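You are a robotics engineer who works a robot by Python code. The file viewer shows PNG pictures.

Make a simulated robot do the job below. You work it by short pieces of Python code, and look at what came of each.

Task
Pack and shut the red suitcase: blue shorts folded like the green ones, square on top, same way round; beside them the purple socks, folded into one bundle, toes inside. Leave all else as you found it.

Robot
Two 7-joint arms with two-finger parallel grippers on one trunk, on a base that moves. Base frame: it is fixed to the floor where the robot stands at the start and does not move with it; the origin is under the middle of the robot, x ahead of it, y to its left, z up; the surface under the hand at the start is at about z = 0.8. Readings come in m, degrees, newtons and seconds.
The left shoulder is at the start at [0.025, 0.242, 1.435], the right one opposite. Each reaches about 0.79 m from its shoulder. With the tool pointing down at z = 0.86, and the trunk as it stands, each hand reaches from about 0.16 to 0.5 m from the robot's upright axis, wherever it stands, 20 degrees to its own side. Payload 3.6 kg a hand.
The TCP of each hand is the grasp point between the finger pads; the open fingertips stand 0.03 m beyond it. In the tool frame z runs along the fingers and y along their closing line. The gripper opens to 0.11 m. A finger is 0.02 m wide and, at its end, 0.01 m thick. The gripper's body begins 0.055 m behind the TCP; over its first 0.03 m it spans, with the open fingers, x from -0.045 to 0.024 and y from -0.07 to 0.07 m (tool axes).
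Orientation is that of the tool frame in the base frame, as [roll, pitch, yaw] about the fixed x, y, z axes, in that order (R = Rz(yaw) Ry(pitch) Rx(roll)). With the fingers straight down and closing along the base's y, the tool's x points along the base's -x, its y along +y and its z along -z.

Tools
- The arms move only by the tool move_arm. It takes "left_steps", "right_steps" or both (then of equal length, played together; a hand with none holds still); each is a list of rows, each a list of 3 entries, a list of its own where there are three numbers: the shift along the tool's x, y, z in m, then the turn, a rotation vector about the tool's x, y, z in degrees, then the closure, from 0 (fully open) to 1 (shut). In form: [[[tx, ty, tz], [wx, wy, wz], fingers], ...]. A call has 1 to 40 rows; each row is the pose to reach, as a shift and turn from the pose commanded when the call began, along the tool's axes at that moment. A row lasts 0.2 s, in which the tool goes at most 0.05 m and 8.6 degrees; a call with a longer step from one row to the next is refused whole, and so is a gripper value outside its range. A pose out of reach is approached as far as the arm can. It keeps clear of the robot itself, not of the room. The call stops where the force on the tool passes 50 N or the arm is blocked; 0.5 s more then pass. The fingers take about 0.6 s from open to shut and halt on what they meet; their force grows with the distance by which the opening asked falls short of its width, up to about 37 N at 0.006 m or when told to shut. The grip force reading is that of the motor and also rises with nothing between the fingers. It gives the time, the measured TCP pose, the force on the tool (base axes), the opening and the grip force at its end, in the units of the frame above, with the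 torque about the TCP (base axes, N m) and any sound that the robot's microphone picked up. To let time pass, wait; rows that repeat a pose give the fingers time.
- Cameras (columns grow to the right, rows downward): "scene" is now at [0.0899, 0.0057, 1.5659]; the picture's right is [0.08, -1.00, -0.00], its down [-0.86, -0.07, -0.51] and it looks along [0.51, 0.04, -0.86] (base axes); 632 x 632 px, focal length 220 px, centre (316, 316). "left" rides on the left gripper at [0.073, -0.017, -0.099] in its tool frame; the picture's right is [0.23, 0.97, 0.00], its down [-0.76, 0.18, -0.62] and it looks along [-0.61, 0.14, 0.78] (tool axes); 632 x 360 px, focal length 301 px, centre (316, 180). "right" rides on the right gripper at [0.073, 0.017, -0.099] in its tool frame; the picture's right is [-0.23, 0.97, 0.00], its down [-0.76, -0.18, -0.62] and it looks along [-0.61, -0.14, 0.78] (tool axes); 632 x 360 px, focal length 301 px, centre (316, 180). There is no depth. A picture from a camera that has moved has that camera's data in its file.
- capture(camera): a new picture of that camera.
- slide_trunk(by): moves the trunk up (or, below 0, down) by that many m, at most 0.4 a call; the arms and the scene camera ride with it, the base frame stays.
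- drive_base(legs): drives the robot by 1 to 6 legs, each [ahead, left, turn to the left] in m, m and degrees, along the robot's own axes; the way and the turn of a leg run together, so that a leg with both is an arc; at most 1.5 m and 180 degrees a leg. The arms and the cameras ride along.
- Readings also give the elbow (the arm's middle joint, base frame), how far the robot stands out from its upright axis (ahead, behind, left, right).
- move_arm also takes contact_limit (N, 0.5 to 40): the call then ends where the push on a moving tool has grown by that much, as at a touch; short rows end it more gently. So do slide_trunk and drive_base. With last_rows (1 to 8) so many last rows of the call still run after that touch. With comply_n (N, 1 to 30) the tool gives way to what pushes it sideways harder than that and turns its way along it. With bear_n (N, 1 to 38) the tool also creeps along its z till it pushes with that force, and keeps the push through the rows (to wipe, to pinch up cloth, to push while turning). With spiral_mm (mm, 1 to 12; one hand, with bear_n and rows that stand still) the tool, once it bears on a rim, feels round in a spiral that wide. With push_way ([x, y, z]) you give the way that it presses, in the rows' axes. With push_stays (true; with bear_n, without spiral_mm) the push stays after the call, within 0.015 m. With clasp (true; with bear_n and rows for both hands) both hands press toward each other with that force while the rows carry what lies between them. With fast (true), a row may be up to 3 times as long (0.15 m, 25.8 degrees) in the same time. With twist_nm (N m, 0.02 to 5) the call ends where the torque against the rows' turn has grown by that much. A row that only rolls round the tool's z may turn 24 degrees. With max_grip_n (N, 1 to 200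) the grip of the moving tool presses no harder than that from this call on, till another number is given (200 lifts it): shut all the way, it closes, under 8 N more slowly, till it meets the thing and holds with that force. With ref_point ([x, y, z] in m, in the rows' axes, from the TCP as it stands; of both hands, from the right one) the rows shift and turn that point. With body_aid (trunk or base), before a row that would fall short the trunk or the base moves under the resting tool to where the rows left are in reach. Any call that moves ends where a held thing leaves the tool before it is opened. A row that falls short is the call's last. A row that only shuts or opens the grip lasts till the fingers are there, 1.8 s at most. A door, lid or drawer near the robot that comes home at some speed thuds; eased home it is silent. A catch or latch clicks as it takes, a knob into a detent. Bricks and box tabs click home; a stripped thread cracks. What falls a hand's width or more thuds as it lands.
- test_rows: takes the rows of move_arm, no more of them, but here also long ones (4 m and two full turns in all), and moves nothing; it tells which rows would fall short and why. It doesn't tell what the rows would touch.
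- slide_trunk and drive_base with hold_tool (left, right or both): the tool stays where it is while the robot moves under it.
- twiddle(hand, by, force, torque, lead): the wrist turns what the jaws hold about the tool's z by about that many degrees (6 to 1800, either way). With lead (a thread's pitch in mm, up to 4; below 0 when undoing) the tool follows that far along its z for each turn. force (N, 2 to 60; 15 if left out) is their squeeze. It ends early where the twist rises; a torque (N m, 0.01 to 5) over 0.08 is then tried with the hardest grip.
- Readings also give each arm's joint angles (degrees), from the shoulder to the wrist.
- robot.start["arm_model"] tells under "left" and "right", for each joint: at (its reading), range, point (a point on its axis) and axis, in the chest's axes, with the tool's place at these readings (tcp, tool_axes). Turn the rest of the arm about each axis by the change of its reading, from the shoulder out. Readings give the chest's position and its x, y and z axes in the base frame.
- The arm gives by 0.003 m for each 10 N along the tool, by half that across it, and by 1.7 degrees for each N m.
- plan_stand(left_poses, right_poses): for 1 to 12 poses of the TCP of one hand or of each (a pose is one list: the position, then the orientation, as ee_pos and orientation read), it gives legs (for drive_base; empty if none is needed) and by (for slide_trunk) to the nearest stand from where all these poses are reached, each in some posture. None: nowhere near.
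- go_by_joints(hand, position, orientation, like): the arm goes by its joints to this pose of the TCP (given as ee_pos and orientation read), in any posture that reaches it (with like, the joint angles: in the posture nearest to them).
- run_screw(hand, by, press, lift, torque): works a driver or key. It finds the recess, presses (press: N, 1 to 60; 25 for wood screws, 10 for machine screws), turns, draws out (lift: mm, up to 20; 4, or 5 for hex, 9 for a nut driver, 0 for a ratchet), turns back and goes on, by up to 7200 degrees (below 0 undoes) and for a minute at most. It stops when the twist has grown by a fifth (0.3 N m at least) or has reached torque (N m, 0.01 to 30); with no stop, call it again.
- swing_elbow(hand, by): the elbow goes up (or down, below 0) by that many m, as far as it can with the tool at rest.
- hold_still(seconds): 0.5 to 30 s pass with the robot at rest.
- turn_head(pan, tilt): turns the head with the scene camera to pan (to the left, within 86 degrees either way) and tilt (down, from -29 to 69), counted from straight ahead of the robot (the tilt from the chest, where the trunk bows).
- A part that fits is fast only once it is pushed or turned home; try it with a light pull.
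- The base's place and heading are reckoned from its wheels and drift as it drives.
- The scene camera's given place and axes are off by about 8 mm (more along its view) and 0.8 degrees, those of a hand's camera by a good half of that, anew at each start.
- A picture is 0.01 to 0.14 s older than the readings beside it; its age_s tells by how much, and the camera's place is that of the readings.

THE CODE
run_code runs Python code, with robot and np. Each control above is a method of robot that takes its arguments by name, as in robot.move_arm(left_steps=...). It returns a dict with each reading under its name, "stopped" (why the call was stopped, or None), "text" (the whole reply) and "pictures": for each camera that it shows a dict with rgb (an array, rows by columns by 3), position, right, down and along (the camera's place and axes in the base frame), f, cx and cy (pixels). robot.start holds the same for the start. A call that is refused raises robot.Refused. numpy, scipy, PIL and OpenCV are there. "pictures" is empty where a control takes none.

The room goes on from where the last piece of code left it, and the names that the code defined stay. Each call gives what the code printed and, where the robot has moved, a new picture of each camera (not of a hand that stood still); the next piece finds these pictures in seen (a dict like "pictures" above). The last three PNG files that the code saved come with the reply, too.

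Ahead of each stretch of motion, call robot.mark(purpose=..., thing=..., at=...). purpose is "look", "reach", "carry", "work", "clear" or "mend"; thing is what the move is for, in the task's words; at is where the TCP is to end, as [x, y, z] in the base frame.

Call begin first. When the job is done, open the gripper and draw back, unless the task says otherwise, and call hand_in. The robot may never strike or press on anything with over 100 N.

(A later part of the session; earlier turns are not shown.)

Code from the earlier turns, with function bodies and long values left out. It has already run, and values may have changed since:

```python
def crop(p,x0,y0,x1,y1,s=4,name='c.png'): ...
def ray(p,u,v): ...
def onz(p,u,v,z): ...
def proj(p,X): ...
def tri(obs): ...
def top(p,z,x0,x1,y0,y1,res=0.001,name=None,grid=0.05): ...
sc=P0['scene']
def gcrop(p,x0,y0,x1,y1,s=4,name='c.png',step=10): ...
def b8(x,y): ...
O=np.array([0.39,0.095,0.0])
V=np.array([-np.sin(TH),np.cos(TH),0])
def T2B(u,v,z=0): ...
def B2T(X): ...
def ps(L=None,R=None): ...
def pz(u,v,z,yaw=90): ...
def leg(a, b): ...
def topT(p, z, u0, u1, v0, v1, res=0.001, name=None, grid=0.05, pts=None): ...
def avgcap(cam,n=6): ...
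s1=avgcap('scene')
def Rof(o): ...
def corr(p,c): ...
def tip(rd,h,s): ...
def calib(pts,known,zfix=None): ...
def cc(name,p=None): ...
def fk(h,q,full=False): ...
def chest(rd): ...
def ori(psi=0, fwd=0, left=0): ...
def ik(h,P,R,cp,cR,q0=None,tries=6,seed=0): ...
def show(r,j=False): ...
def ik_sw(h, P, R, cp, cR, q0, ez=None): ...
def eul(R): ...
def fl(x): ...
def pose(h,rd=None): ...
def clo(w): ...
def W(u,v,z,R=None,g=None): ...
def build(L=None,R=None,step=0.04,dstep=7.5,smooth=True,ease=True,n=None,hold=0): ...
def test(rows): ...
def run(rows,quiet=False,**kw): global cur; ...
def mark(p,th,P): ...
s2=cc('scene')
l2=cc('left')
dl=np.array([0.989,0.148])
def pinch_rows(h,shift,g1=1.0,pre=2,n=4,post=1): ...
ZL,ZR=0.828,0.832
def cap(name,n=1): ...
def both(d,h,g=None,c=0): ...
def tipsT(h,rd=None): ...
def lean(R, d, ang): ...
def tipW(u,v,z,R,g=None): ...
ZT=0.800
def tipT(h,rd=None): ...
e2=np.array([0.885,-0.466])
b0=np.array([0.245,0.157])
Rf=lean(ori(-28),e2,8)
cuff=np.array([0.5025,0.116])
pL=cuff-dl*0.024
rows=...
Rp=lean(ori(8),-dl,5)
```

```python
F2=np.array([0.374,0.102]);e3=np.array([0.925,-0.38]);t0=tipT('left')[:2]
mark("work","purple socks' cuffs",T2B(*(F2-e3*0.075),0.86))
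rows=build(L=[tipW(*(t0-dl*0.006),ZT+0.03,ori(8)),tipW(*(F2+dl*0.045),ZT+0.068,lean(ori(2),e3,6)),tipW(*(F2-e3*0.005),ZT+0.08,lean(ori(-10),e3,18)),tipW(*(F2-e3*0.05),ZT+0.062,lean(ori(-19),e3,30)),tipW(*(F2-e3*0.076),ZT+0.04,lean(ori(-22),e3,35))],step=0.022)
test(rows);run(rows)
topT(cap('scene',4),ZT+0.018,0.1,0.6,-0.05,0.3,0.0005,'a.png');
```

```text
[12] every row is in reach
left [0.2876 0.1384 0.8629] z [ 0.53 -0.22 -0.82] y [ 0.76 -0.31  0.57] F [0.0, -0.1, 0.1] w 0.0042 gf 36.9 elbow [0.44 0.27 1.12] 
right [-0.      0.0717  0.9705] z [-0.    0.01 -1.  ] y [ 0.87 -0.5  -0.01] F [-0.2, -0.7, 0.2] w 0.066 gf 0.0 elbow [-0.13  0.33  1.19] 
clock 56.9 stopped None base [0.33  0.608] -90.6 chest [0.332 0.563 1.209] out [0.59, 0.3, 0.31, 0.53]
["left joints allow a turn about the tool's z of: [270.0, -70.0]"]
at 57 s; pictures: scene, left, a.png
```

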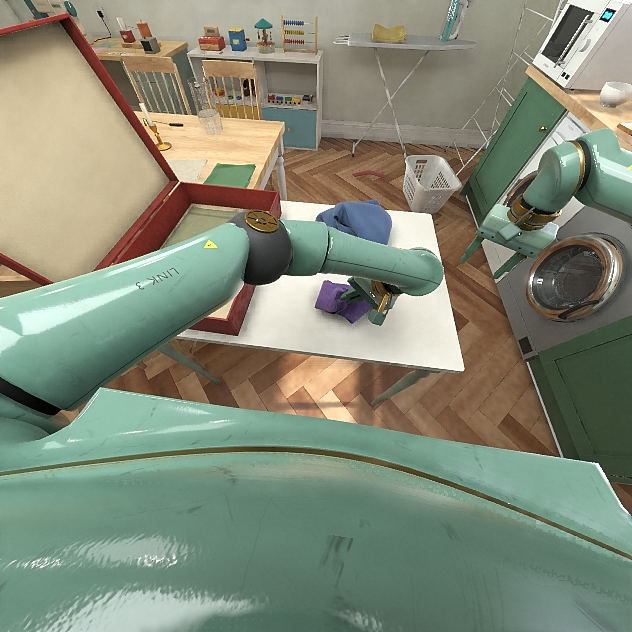

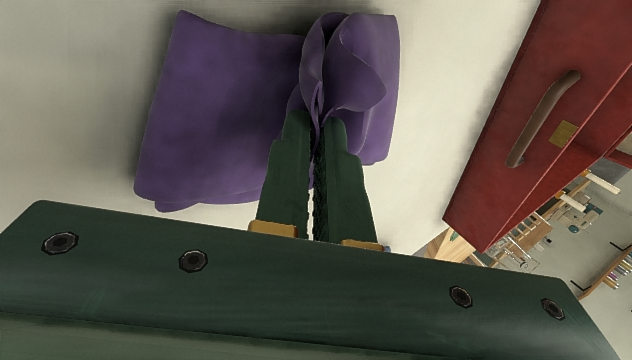

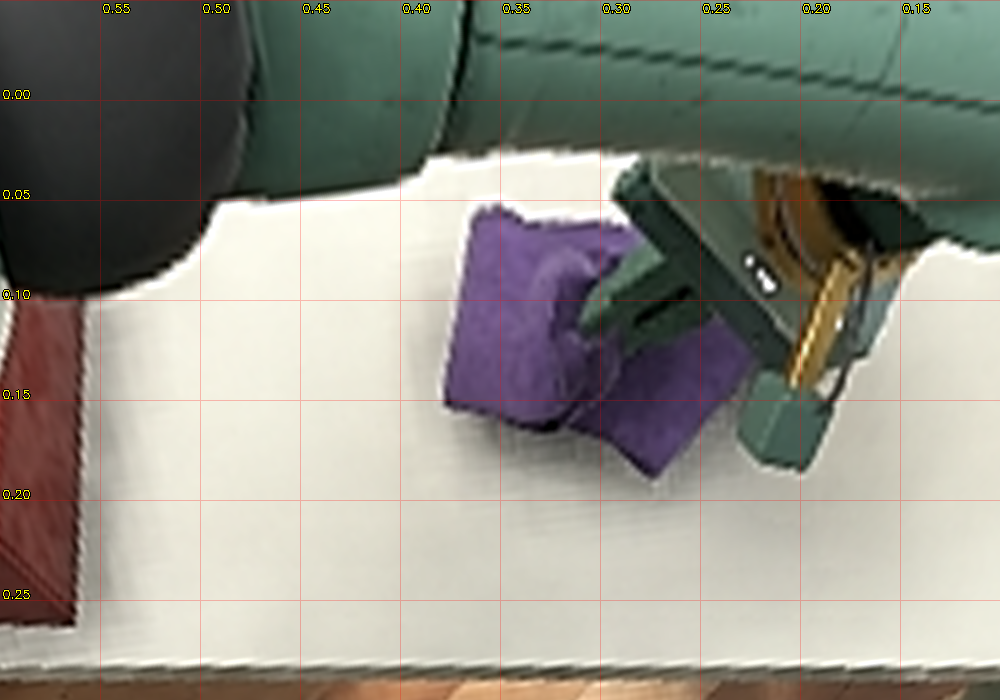

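```python
t0=tipT('left')[:2];Ry=ori(-22)
mark("clear","purple socks' cuffs",T2B(*(t0-e3*0.06),0.9))
rows=build(L=[tipW(*(t0-e3*0.004),ZT+0.031,lean(Ry,e3,31),1.0),tipW(*(t0-e3*0.014),ZT+0.027,lean(Ry,e3,25),clo(0.02)),tipW(*(t0-e3*0.035),ZT+0.023,lean(Ry,e3,14),clo(0.02)),tipW(*(t0-e3*0.075),ZT+0.023,lean(Ry,e3,3),clo(0.02)),tipW(*(t0-e3*0.08),ZT+0.06,Ry,clo(0.03)),tipW(*(t0-e3*0.03),ZT+0.10,Ry,clo(0.08))],step=0.016)
test(rows);run(rows)
topT(cap('scene',4),ZT+0.018,0.1,0.6,-0.05,0.3,0.0005,'a.png');
```

```text
[13] every row is in reach
left [0.275  0.1435 0.9306] z [ 0.   -0.01 -1.  ] y [ 0.93 -0.38  0.  ] F [0.2, 0.1, 0.0] w 0.0802 gf 0.0 elbow [0.55 0.23 1.14] 
right [-2.000e-04  7.180e-02  9.703e-01] z [-0.    0.01 -1.  ] y [ 0.87 -0.5  -0.01] F [-0.4, -0.7, 0.1] w 0.066 gf 0.0 elbow [-0.13  0.33  1.19] 
clock 60.1 stopped None base [0.33  0.608] -90.6 chest [0.332 0.563 1.209] out [0.59, 0.3, 0.3, 0.53]
["left joints allow a turn about the tool's z of: [270.0, -120.0]"]
at 60 s; pictures: scene, left, a.png
```

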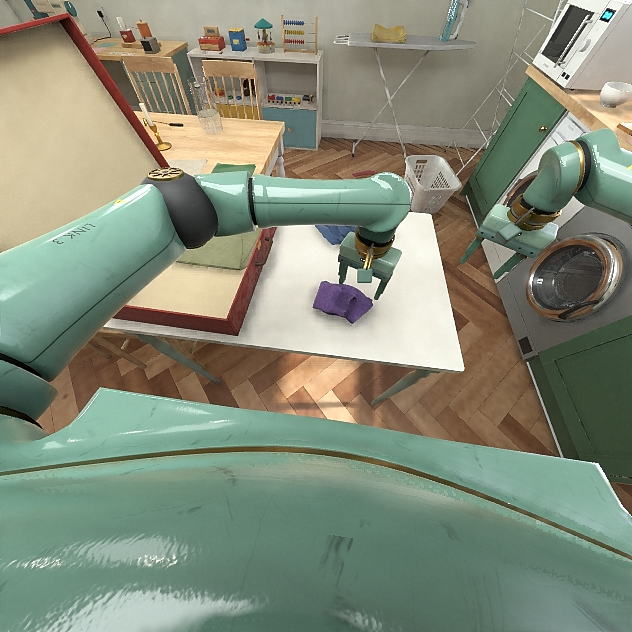

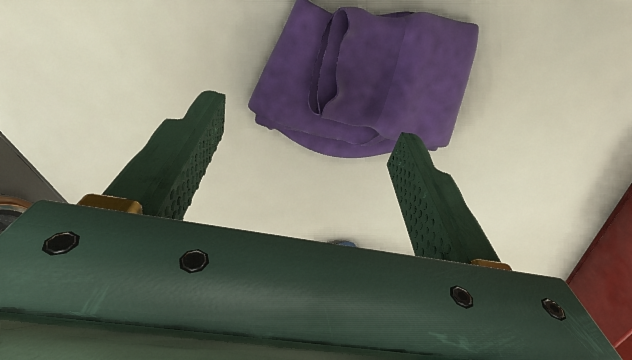

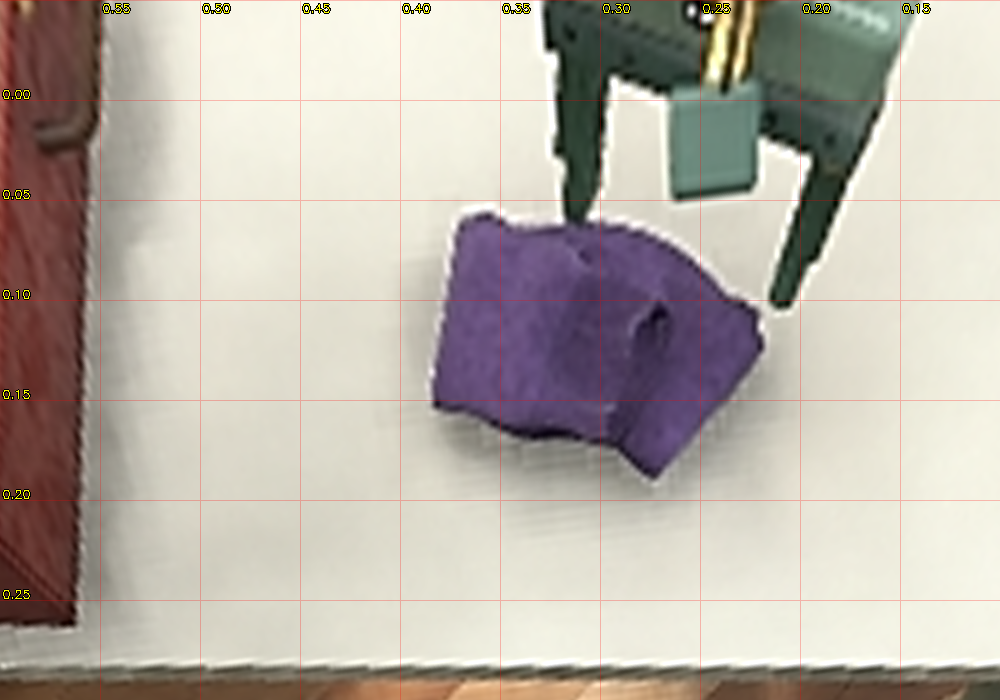

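```python
pl_=cap('left',3);gcrop(pl_,230,0,500,180,4,'a.png',20)
topT(pl_,0.82,0.19,0.42,0.03,0.22,0.0003,'b.png',grid=0.02)
s=cap('scene',8);gcrop(s,300,270,385,335,12,'c.png',5)
```

```text
at 60 s; pictures: a.png, b.png, c.png
```

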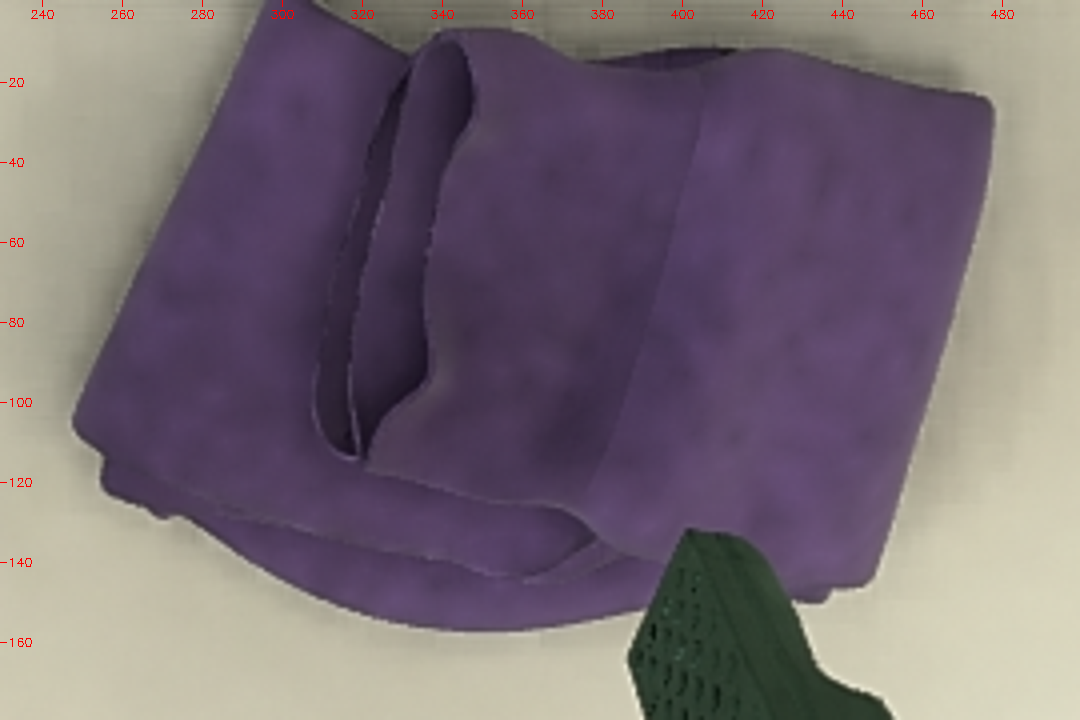

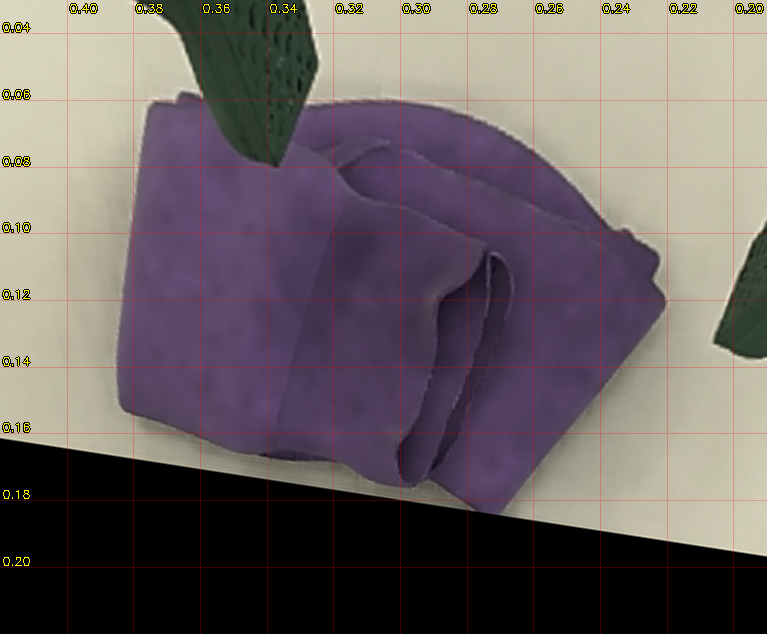

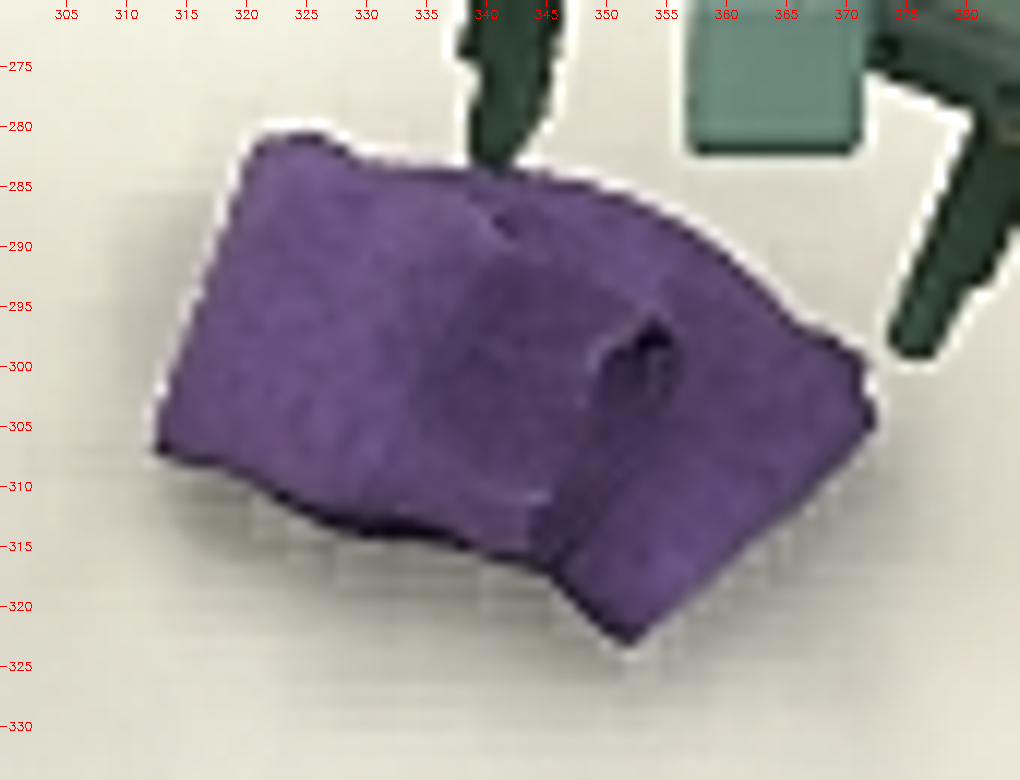

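```python
gb=np.array([0.326,0.1115]);Rb=ori(-103)
mark("reach","purple socks bundle",T2B(*gb,ZL))
rows=build(L=[W(*gb,0.895,Rb,0.0),W(*gb,0.862,Rb,0.0)],step=0.03)
test(rows);run(rows)
topT(cap('left'),0.81,0.19,0.42,0.0,0.22,0.0003,'b.png',grid=0.02,pts=tipsT('left'));
```

```text
[13] every row is in reach
left [0.3263 0.1121 0.8614] z [ 0.  0. -1.] y [-0.22 -0.97 -0.  ] F [0.5, 0.3, -0.3] w 0.1092 gf 0.1 elbow [0.58 0.26 1.08] 
right [-0.      0.0717  0.9704] z [-0.    0.01 -1.  ] y [ 0.87 -0.5  -0.01] F [-0.4, -0.5, 0.0] w 0.066 gf 0.0 elbow [-0.13  0.33  1.19] 
clock 63.2 stopped None base [0.33  0.608] -90.6 chest [0.332 0.563 1.209] out [0.59, 0.3, 0.31, 0.53]
["left joints allow a turn about the tool's z of: [160.0, -180.0]"]
at 63 s; pictures: scene, left, b.png
```

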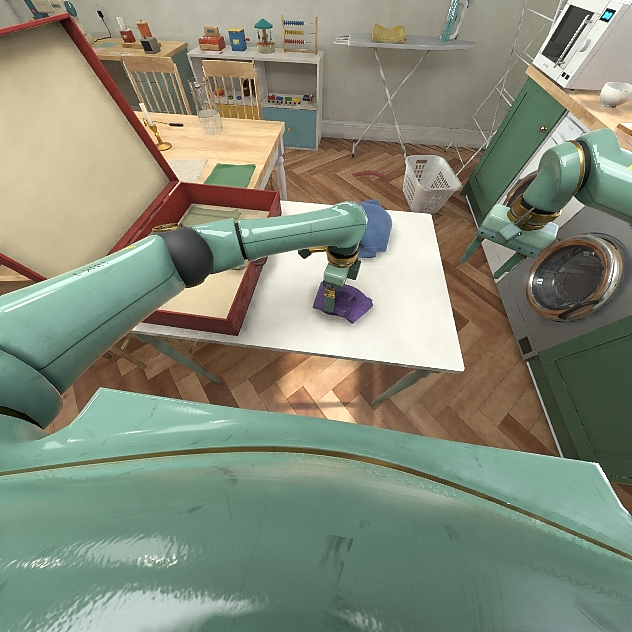

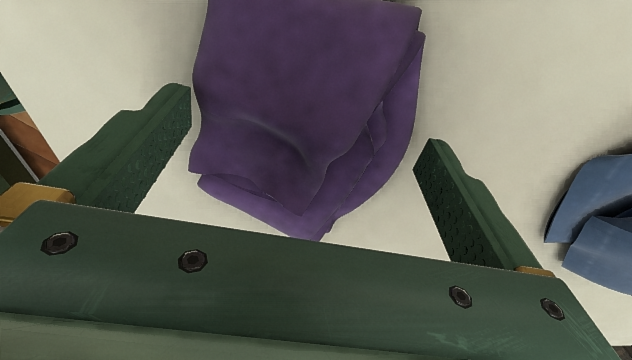

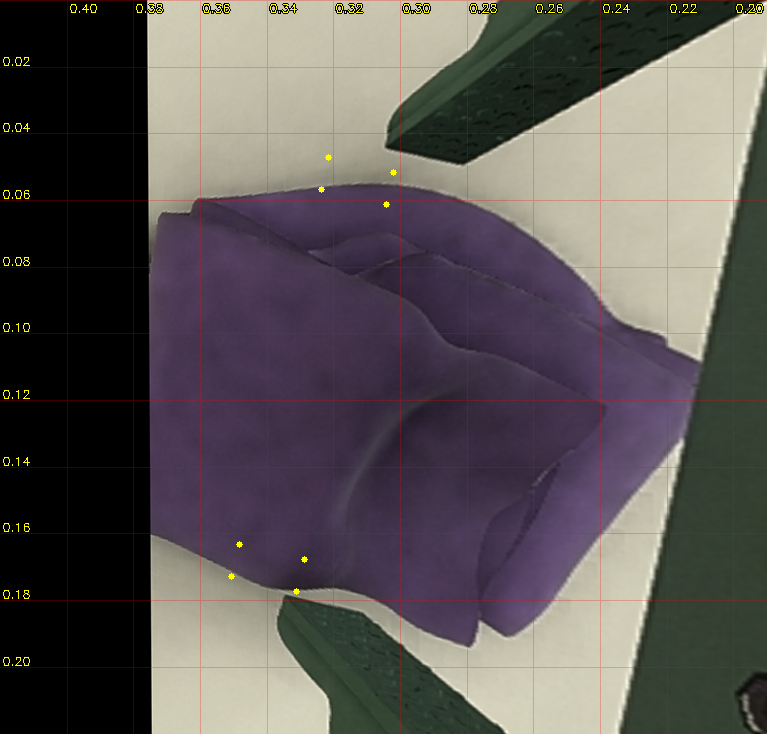

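```python
run(build(L=[W(gb[0],gb[1]-0.001,ZL+0.004)],step=0.015),quiet=True)
run(dict(left_steps=pinch_rows('left',(0,0),g1=clo(0.045),pre=2,n=4)),bear_n=2)
mark("carry","purple socks bundle",T2B(0.75,0.15,0.84))
run(build(L=[W(gb[0]+0.005,gb[1],ZL+0.05)],step=0.015))
s=cap('scene',4);gcrop(s,290,250,400,335,10,'c.png',5)
```

```text
left [0.3255 0.1099 0.8291] z [ 0.  0. -1.] y [-0.22 -0.97 -0.  ] F [0.2, 0.2, 1.6] w 0.045 gf 0.1 elbow [0.57 0.26 1.06] 
right [-1.000e-04  7.190e-02  9.704e-01] z [-0.    0.01 -1.  ] y [ 0.87 -0.5  -0.01] F [-0.4, -0.5, -0.1] w 0.066 gf 0.1 elbow [-0.13  0.33  1.19] 
clock 71.8 stopped None base [0.33  0.608] -90.6 chest [0.332 0.563 1.209] out [0.59, 0.3, 0.31, 0.53]
["left joints allow a turn about the tool's z of: [160.0, -180.0]"]
left [0.3316 0.112  0.8775] z [ 0.  0. -1.] y [-0.22 -0.97 -0.  ] F [0.0, 0.2, -0.1] w 0.0448 gf 0.1 elbow [0.58 0.25 1.09] 
right [-2.000e-04  7.180e-02  9.704e-01] z [-0.    0.01 -1.  ] y [ 0.87 -0.5  -0.01] F [-0.3, -0.6, -0.1] w 0.066 gf 0.0 elbow [-0.13  0.33  1.19] 
clock 73.1 stopped None base [0.33  0.608] -90.6 chest [0.332 0.563 1.209] out [0.59, 0.3, 0.32, 0.53]
["left joints allow a turn about the tool's z of: [170.0, -180.0]"]
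at 74 s; pictures: scene, left, c.png
```

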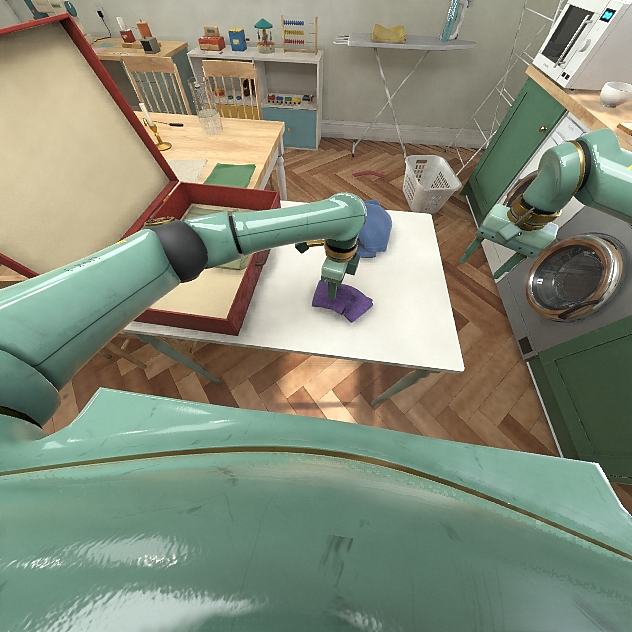

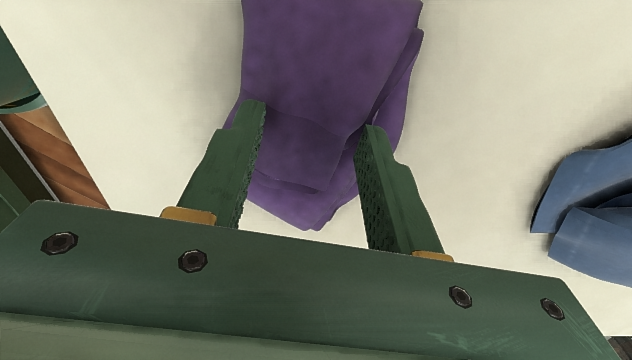

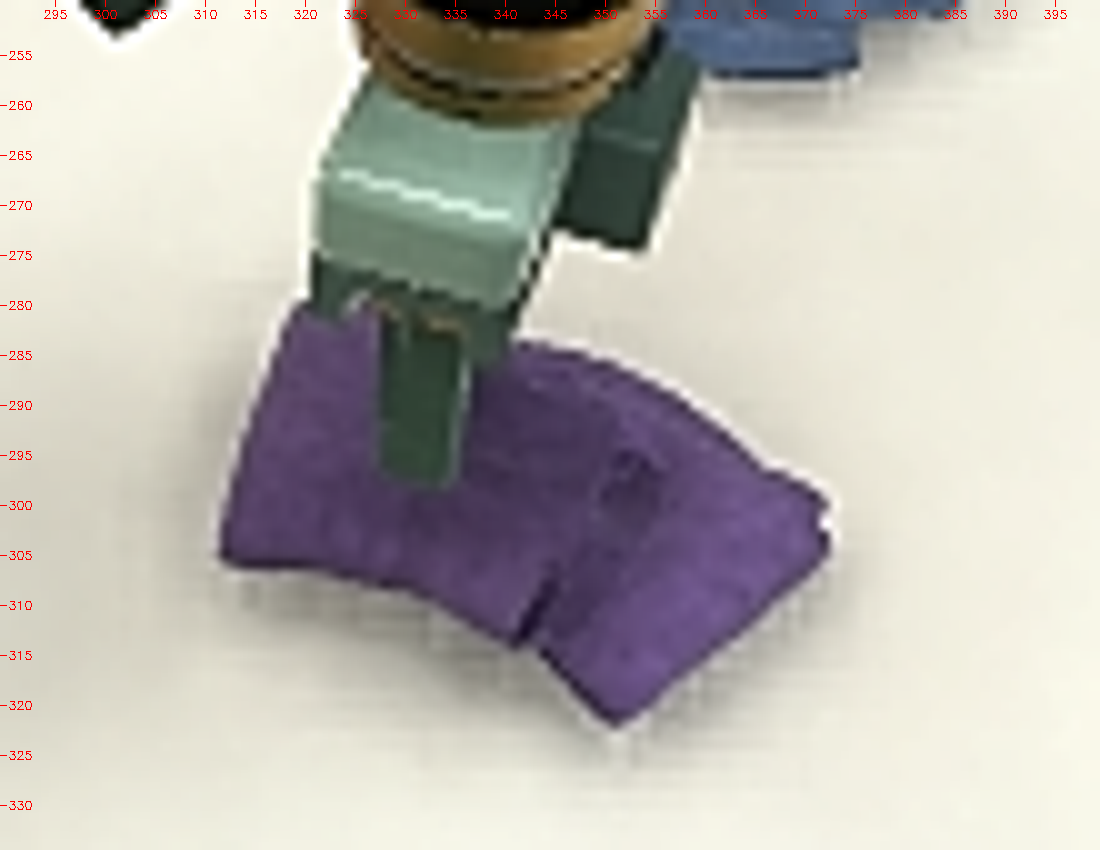

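```python
gb=np.array([0.326,0.109])
mark("mend","purple socks bundle",T2B(*gb,ZL))
run(build(L=[W(gb[0]+0.002,gb[1]+0.001,ZL+0.046,None,0.0),W(gb[0],gb[1],ZL+0.025),W(gb[0],gb[1],ZL+0.001)],n=7,ease=False,smooth=False),quiet=True)
run(dict(left_steps=pinch_rows('left',(0,0),g1=1.0,pre=1,n=5)),bear_n=4,max_grip_n=15)
s=cap('scene',4);gcrop(s,290,250,400,335,10,'c.png',5)
```

```text
left [0.3253 0.1089 0.8264] z [-0. -0. -1.] y [-0.23 -0.97  0.  ] F [0.9, -0.1, 4.3] w 0.0194 gf 13.0 elbow [0.57 0.26 1.06] 
right [1.000e-04 7.180e-02 9.704e-01] z [-0.    0.01 -1.  ] y [ 0.87 -0.5  -0.01] F [-0.3, -0.4, -0.1] w 0.066 gf 0.0 elbow [-0.13  0.33  1.19] 
clock 81.4 stopped None base [0.33  0.608] -90.6 chest [0.332 0.563 1.209] out [0.59, 0.3, 0.31, 0.53]
["left joints allow a turn about the tool's z of: [160.0, -180.0]"]
at 82 s; pictures: scene, left, c.png
```

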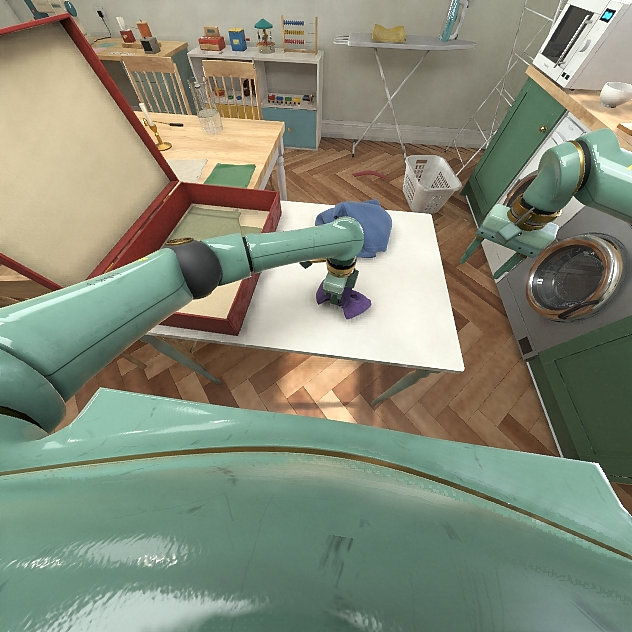

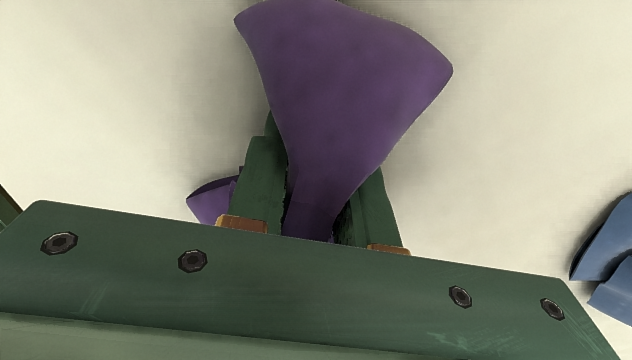

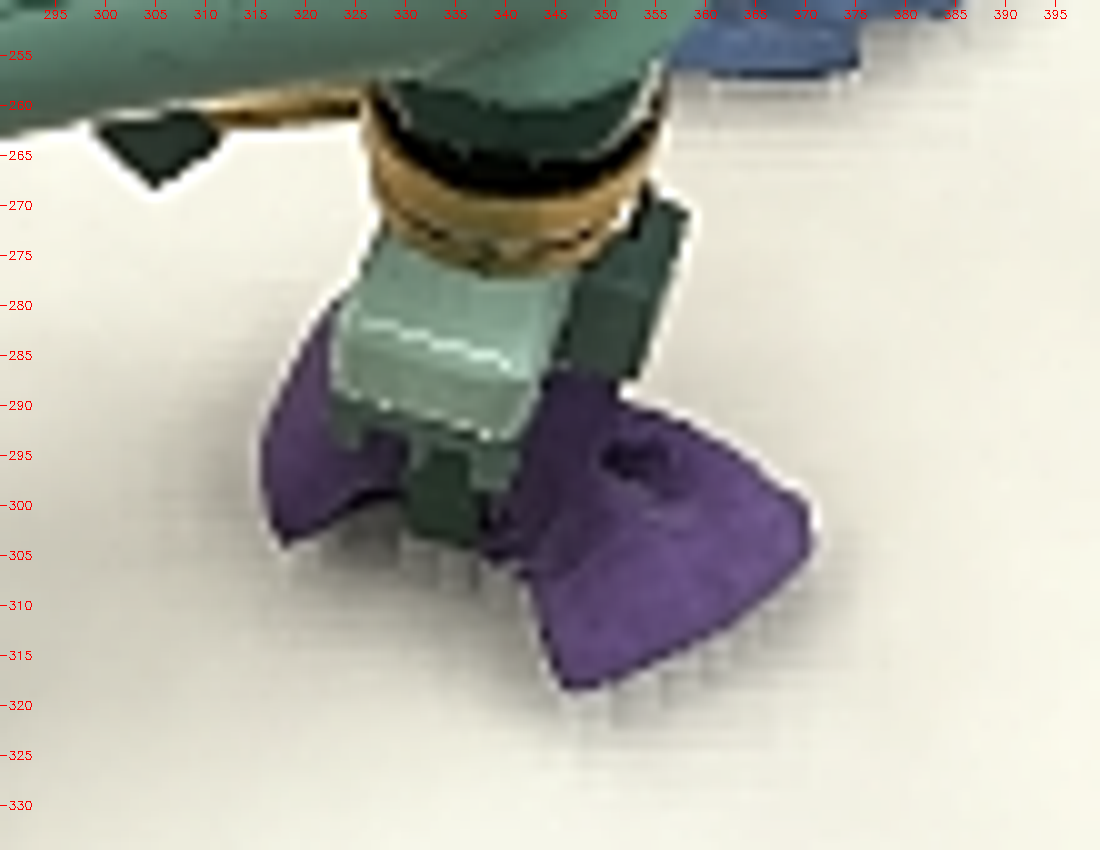

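```python
s1c=cc('scene',s1)
gcrop(s1c,0,110,310,370,4,'a.png',10)
gcrop(s2,0,0,310,390,3,'b.png',10)
```

```text
at 82 s; pictures: a.png, b.png
```

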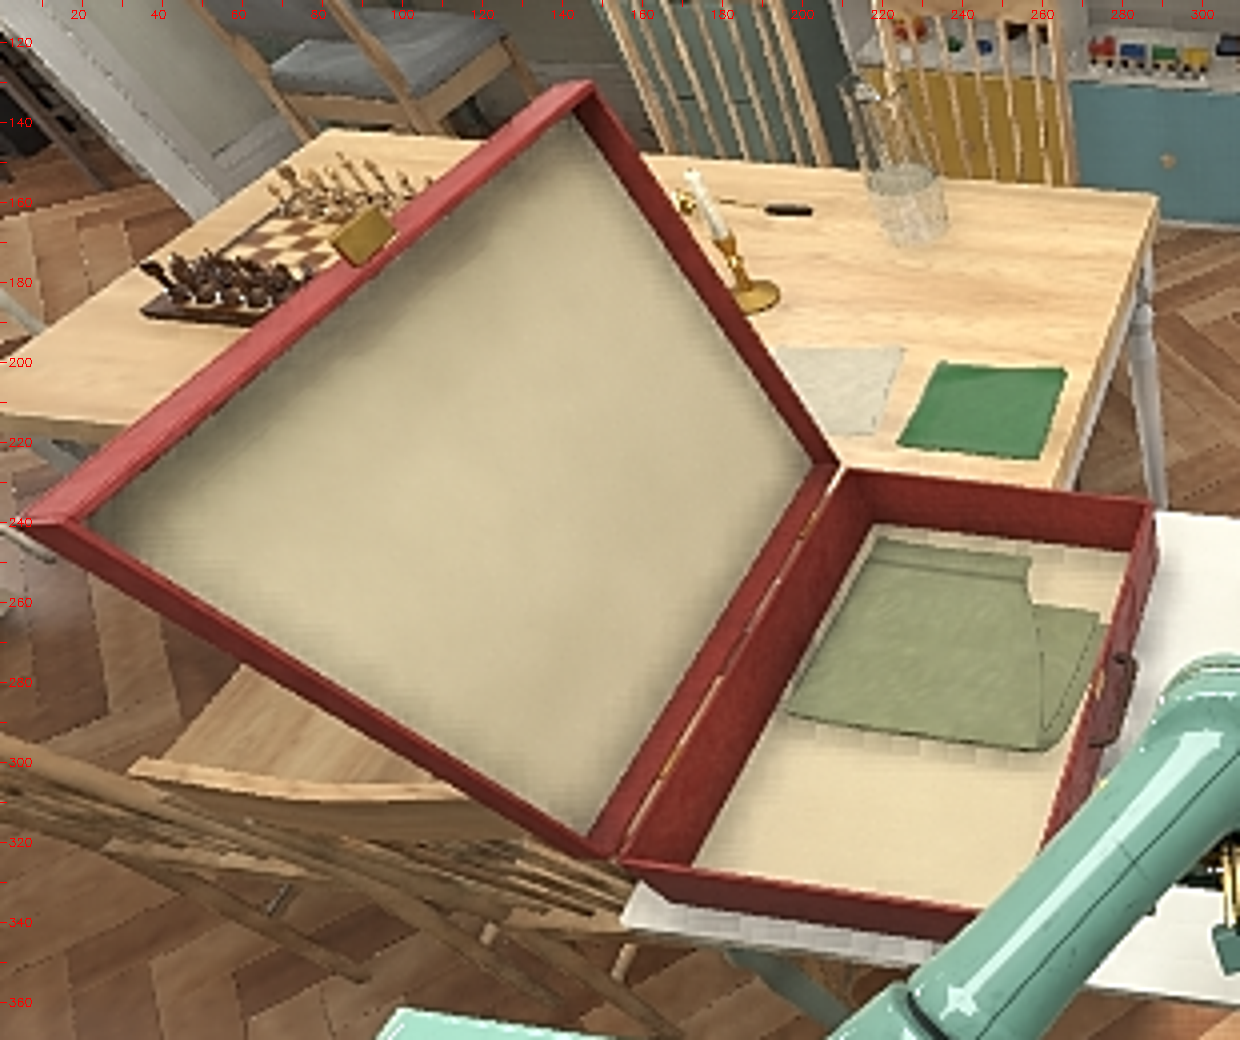

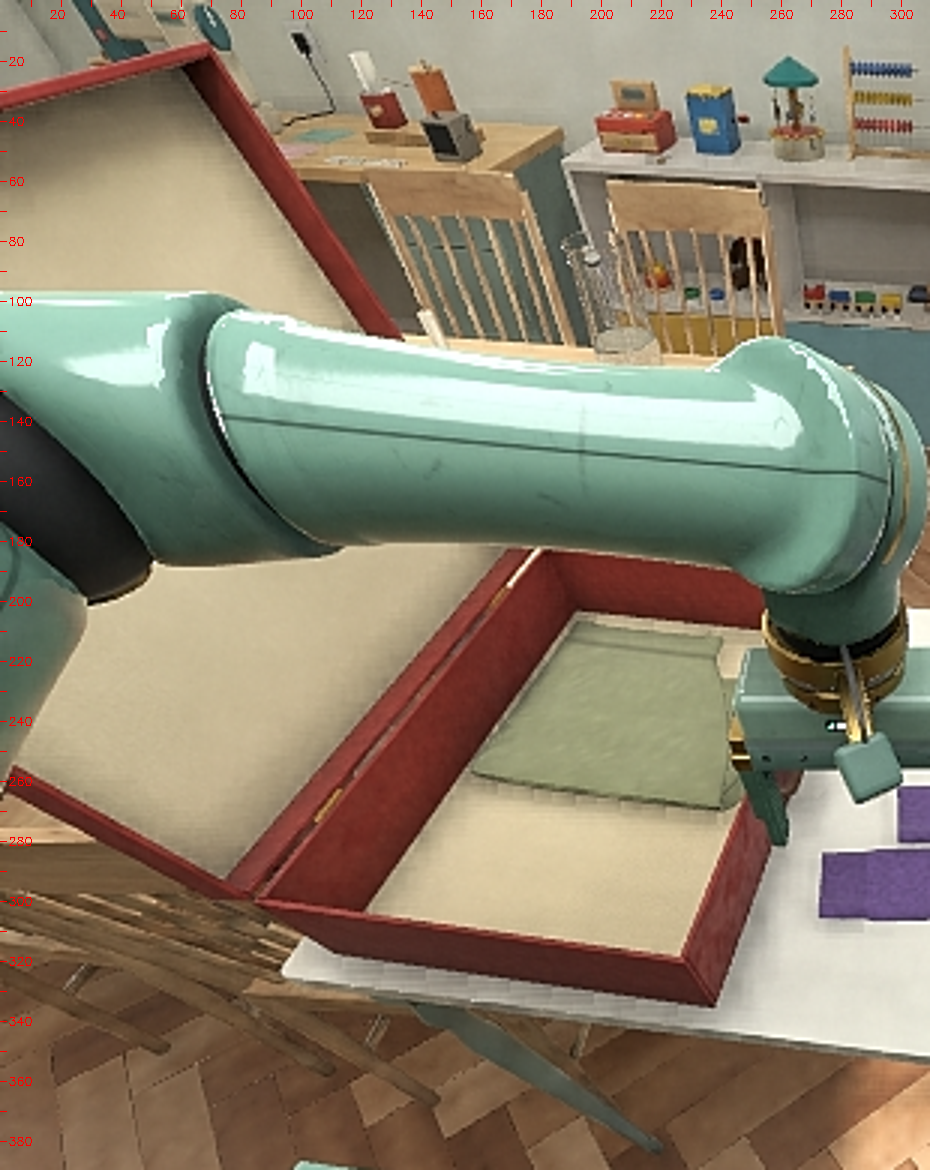

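```python
def tT(*obs):
    X,e=tri(list(obs));return B2T(X).round(3),np.round(np.abs(e).max(),1)
print('rim back near',tT((s1c,154,325),(s2,85,300)))
print('bot back near',tT((s1c,167.5,335.5),(s2,111,317)),B2T(onz(s2,111,317,0.802)).round(3))
print('rim back far',tT((s1c,210.5,226),(s2,180,182.5)))
print('lid top far',tT((s1c,147.5,130),(s2,69,14)))
print('rim front near',tT((s2,228,319),(l2,543,56)))
print('bot front near',tT((s2,238,335),(l2,492,21)),B2T(onz(s2,238,335,0.802)).round(3))
print('floor far back',tT((s1c,218,240.5),(s2,191.5,203.5)))
print('green near back',tT((s1c,196,288),(s2,156,257)))
print('green far back',tT((s1c,219,244),(s2,192,207)))
print('green waist front',tT((s1c,257,249),(s2,240.5,212)))
print('table leg foot',B2T(onz(s2,219,383,0)).round(3))
print('chair feet',[B2T(onz(s2,u,v,0)).round(3) for u,v in((145,367),(110,357),(55,350))])
for z in (0.885,0.89): print(z,[B2T(onz(s1c,u,v,z)).round(3) for u,v in ((154,325),(210.5,226),(287,235))],B2T(onz(s2,228,319,z)).round(3))
def onv(p,u,v,vv):
    o,d=ray(p,u,v);t=(vv-(o-O)@V)/(d@V);return B2T(o+t*d).round(3)
print('lid near top',onv(s1c,19,240,0.255),onv(s1c,4,240.5,0.255),'far',onv(s1c,147.5,130,-0.26))
sc0=cc('scene',sc)
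```

```text
rim back near (array([0.923, 0.249, 0.887]), np.float64(0.6))
bot back near (array([0.919, 0.253, 0.811]), np.float64(0.6)) [0.929 0.248 0.802]
rim back far (array([ 0.924, -0.275,  0.874]), np.float64(0.1))
lid top far (array([ 0.98 , -0.272,  1.234]), np.float64(0.4))
rim front near (array([0.565, 0.256, 0.896]), np.float64(3.3))
bot front near (array([0.564, 0.261, 0.818]), np.float64(1.4)) [0.569 0.255 0.802]
floor far back (array([ 0.91 , -0.26 ,  0.803]), np.float64(0.1))
green near back (array([0.888, 0.042, 0.826]), np.float64(0.3))
green far back (array([ 0.892, -0.231,  0.81 ]), np.float64(0.1))
green waist front (array([ 0.7  , -0.216,  0.819]), np.float64(0.5))
table leg foot [ 0.93   0.248 -0.   ]
chair feet [array([1.408, 0.213, 0.   ]), array([1.654, 0.181, 0.   ]), array([2.02 , 0.182, 0.   ])]
0.885 [array([0.925, 0.25 , 0.885]), array([ 0.915, -0.261,  0.885]), array([ 0.559, -0.251,  0.885])] [0.568 0.252 0.885]
0.89 [array([0.921, 0.252, 0.89 ]), array([ 0.911, -0.256,  0.89 ]), array([ 0.558, -0.246,  0.89 ])] [0.566 0.254 0.89 ]
lid near top [0.958 0.255 1.253] [0.998 0.255 1.246] far [ 0.972 -0.26   1.238]
at 82 s; pictures: none, as the robot has not moved
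```

```python
tb=np.array([0.755,0.148])
mark("carry","purple socks bundle",T2B(*tb,0.845))
rows=build(L=[W(0.345,0.112,0.90),W(0.46,0.125,0.965,ori(-97)),W(0.66,0.143,0.965,ori(-88)),W(tb[0]-0.005,tb[1],0.92,ori(-85)),W(*tb,0.865,ori(-85))],step=0.04)
test(rows);run(rows)
topT(cap('scene',4),0.815,0.5,1.0,-0.3,0.3,0.0006,'a.png');
```

```text
[16] every row is in reach
left [0.7548 0.1485 0.8639] z [ 0.  0. -1.] y [ 0.09 -1.   -0.  ] F [0.0, 0.2, -0.7] w 0.0186 gf 13.4 elbow [0.85 0.41 1.13] 
right [1.000e-04 7.180e-02 9.705e-01] z [-0.    0.01 -1.  ] y [ 0.87 -0.5  -0.01] F [-0.1, -0.5, -0.2] w 0.066 gf 0.0 elbow [-0.13  0.33  1.19] 
clock 85.7 stopped None base [0.33  0.608] -90.6 chest [0.332 0.563 1.209] out [0.59, 0.3, 0.58, 0.53]
["left joints allow a turn about the tool's z of: [140.0, -200.0]"]
at 86 s; pictures: scene, left, a.png
```

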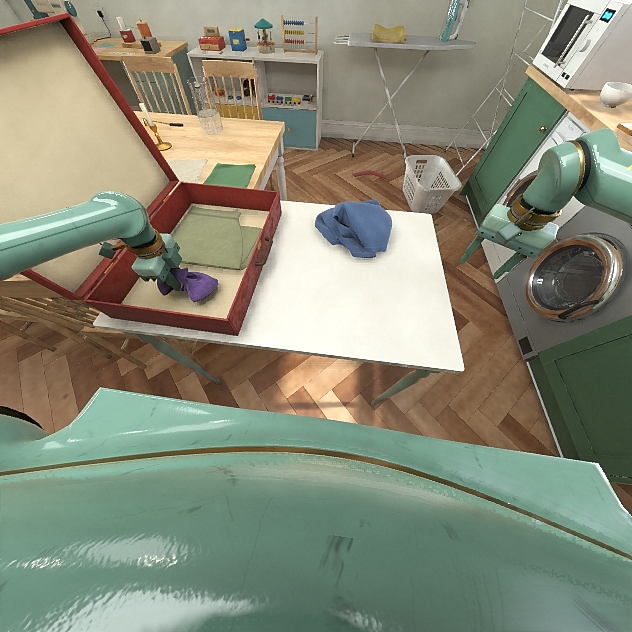

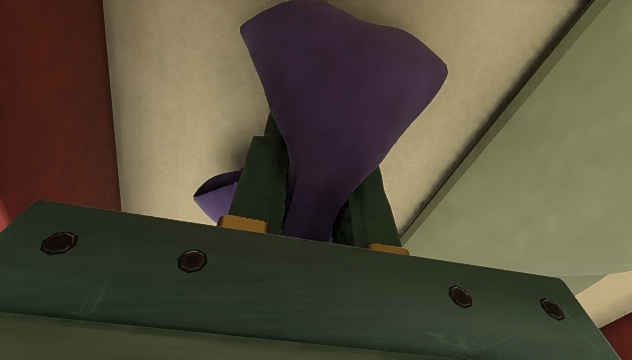

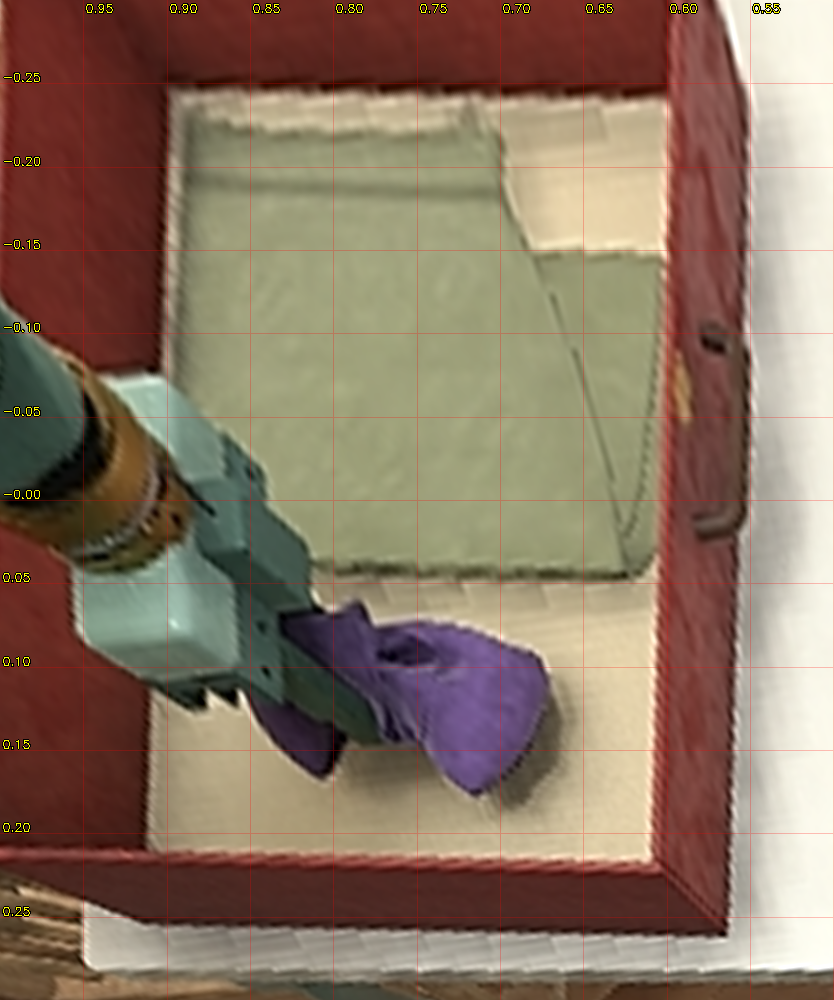

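```python
run(build(L=[W(*tb,0.838)],n=3,ease=False),contact_limit=2.5)
z=B2T(pose('left')[0])[2]
mark("clear","purple socks bundle",T2B(*tb,0.94))
run(build(L=[W(*tb,z+0.002,None,clo(0.06)),W(*tb,z+0.004,None,clo(0.11)),W(*tb,z+0.03),W(*tb,0.94)],n=7,ease=False,smooth=False),max_grip_n=200)
topT(cap('scene',4),0.815,0.5,1.0,-0.3,0.3,0.0006,'a.png');
```

```text
left [0.755  0.1479 0.8386] z [-0. -0. -1.] y [ 0.09 -1.   -0.  ] F [0.0, 0.3, 0.2] w 0.0186 gf 12.7 elbow [0.84 0.41 1.12] 
right [1.000e-04 7.180e-02 9.705e-01] z [-0.    0.01 -1.  ] y [ 0.87 -0.5  -0.01] F [-0.2, -0.5, -0.2] w 0.066 gf 0.0 elbow [-0.13  0.33  1.19] 
clock 87.5 stopped None base [0.33  0.608] -90.6 chest [0.332 0.563 1.209] out [0.59, 0.3, 0.58, 0.53]
["left joints allow a turn about the tool's z of: [130.0, -200.0]"]
left [0.7546 0.1482 0.9404] z [-0. -0. -1.] y [ 0.09 -1.    0.  ] F [0.0, 0.3, -0.5] w 0.11 gf 0.1 elbow [0.86 0.42 1.16] 
right [1.000e-04 7.180e-02 9.704e-01] z [-0.    0.01 -1.  ] y [ 0.87 -0.5  -0.01] F [-0.2, -0.6, -0.3] w 0.066 gf 0.0 elbow [-0.13  0.33  1.19] 
clock 89.5 stopped None base [0.33  0.608] -90.6 chest [0.332 0.563 1.209] out [0.59, 0.3, 0.59, 0.53]
["left joints allow a turn about the tool's z of: [150.0, -200.0]"]
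at 89 s; pictures: scene, left, a.png
```

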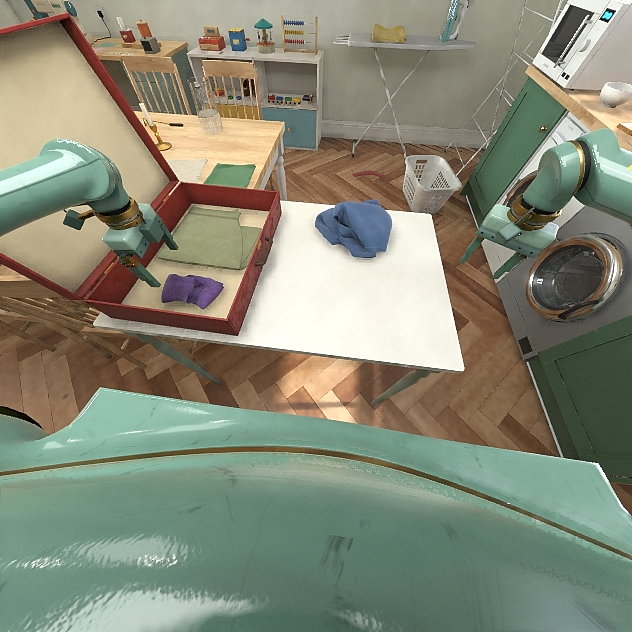

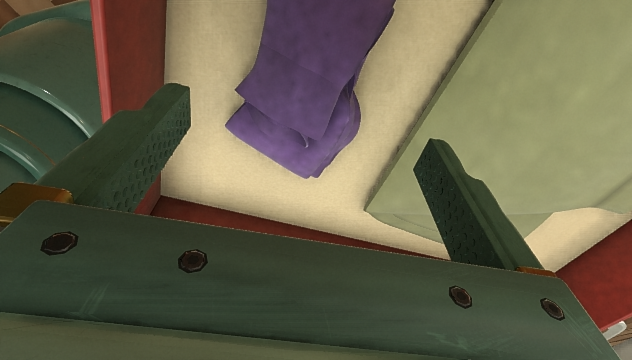

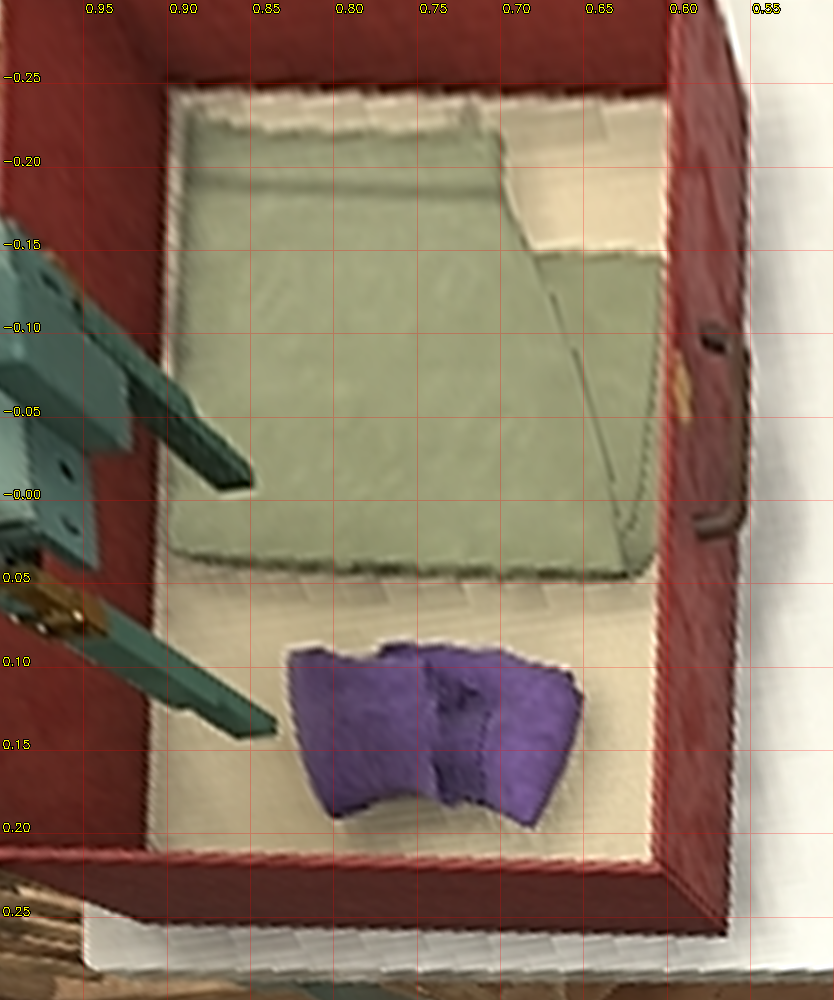

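```python
Rl=ori(0,14)
mark("look","green shorts",T2B(0.70,0.11,1.10))
rows=build(L=[W(0.735,0.135,1.01,ori(-55,4)),W(0.70,0.11,1.10,Rl)])
test(rows);run(rows)
gL_=cap('left',6);gcrop(gL_,100,0,532,260,3,'a.png',20)
topT(gL_,0.82,0.55,0.95,-0.28,0.12,0.0004,'b.png');
```

```text
[13] every row is in reach
left [0.6998 0.1089 1.0993] z [ 0.   -0.24 -0.97] y [ 1.   -0.01  0.01] F [-0.2, 0.1, 0.1] w 0.11 gf 0.0 elbow [0.85 0.39 1.21] 
right [1.000e-04 7.180e-02 9.704e-01] z [-0.    0.01 -1.  ] y [ 0.87 -0.5  -0.01] F [-0.1, -0.7, -0.3] w 0.066 gf 0.1 elbow [-0.13  0.33  1.19] 
clock 92.6 stopped None base [0.33  0.608] -90.6 chest [0.332 0.563 1.209] out [0.59, 0.3, 0.59, 0.53]
["left joints allow a turn about the tool's z of: [270.0, -100.0]"]
at 93 s; pictures: scene, left, a.png, b.png
```

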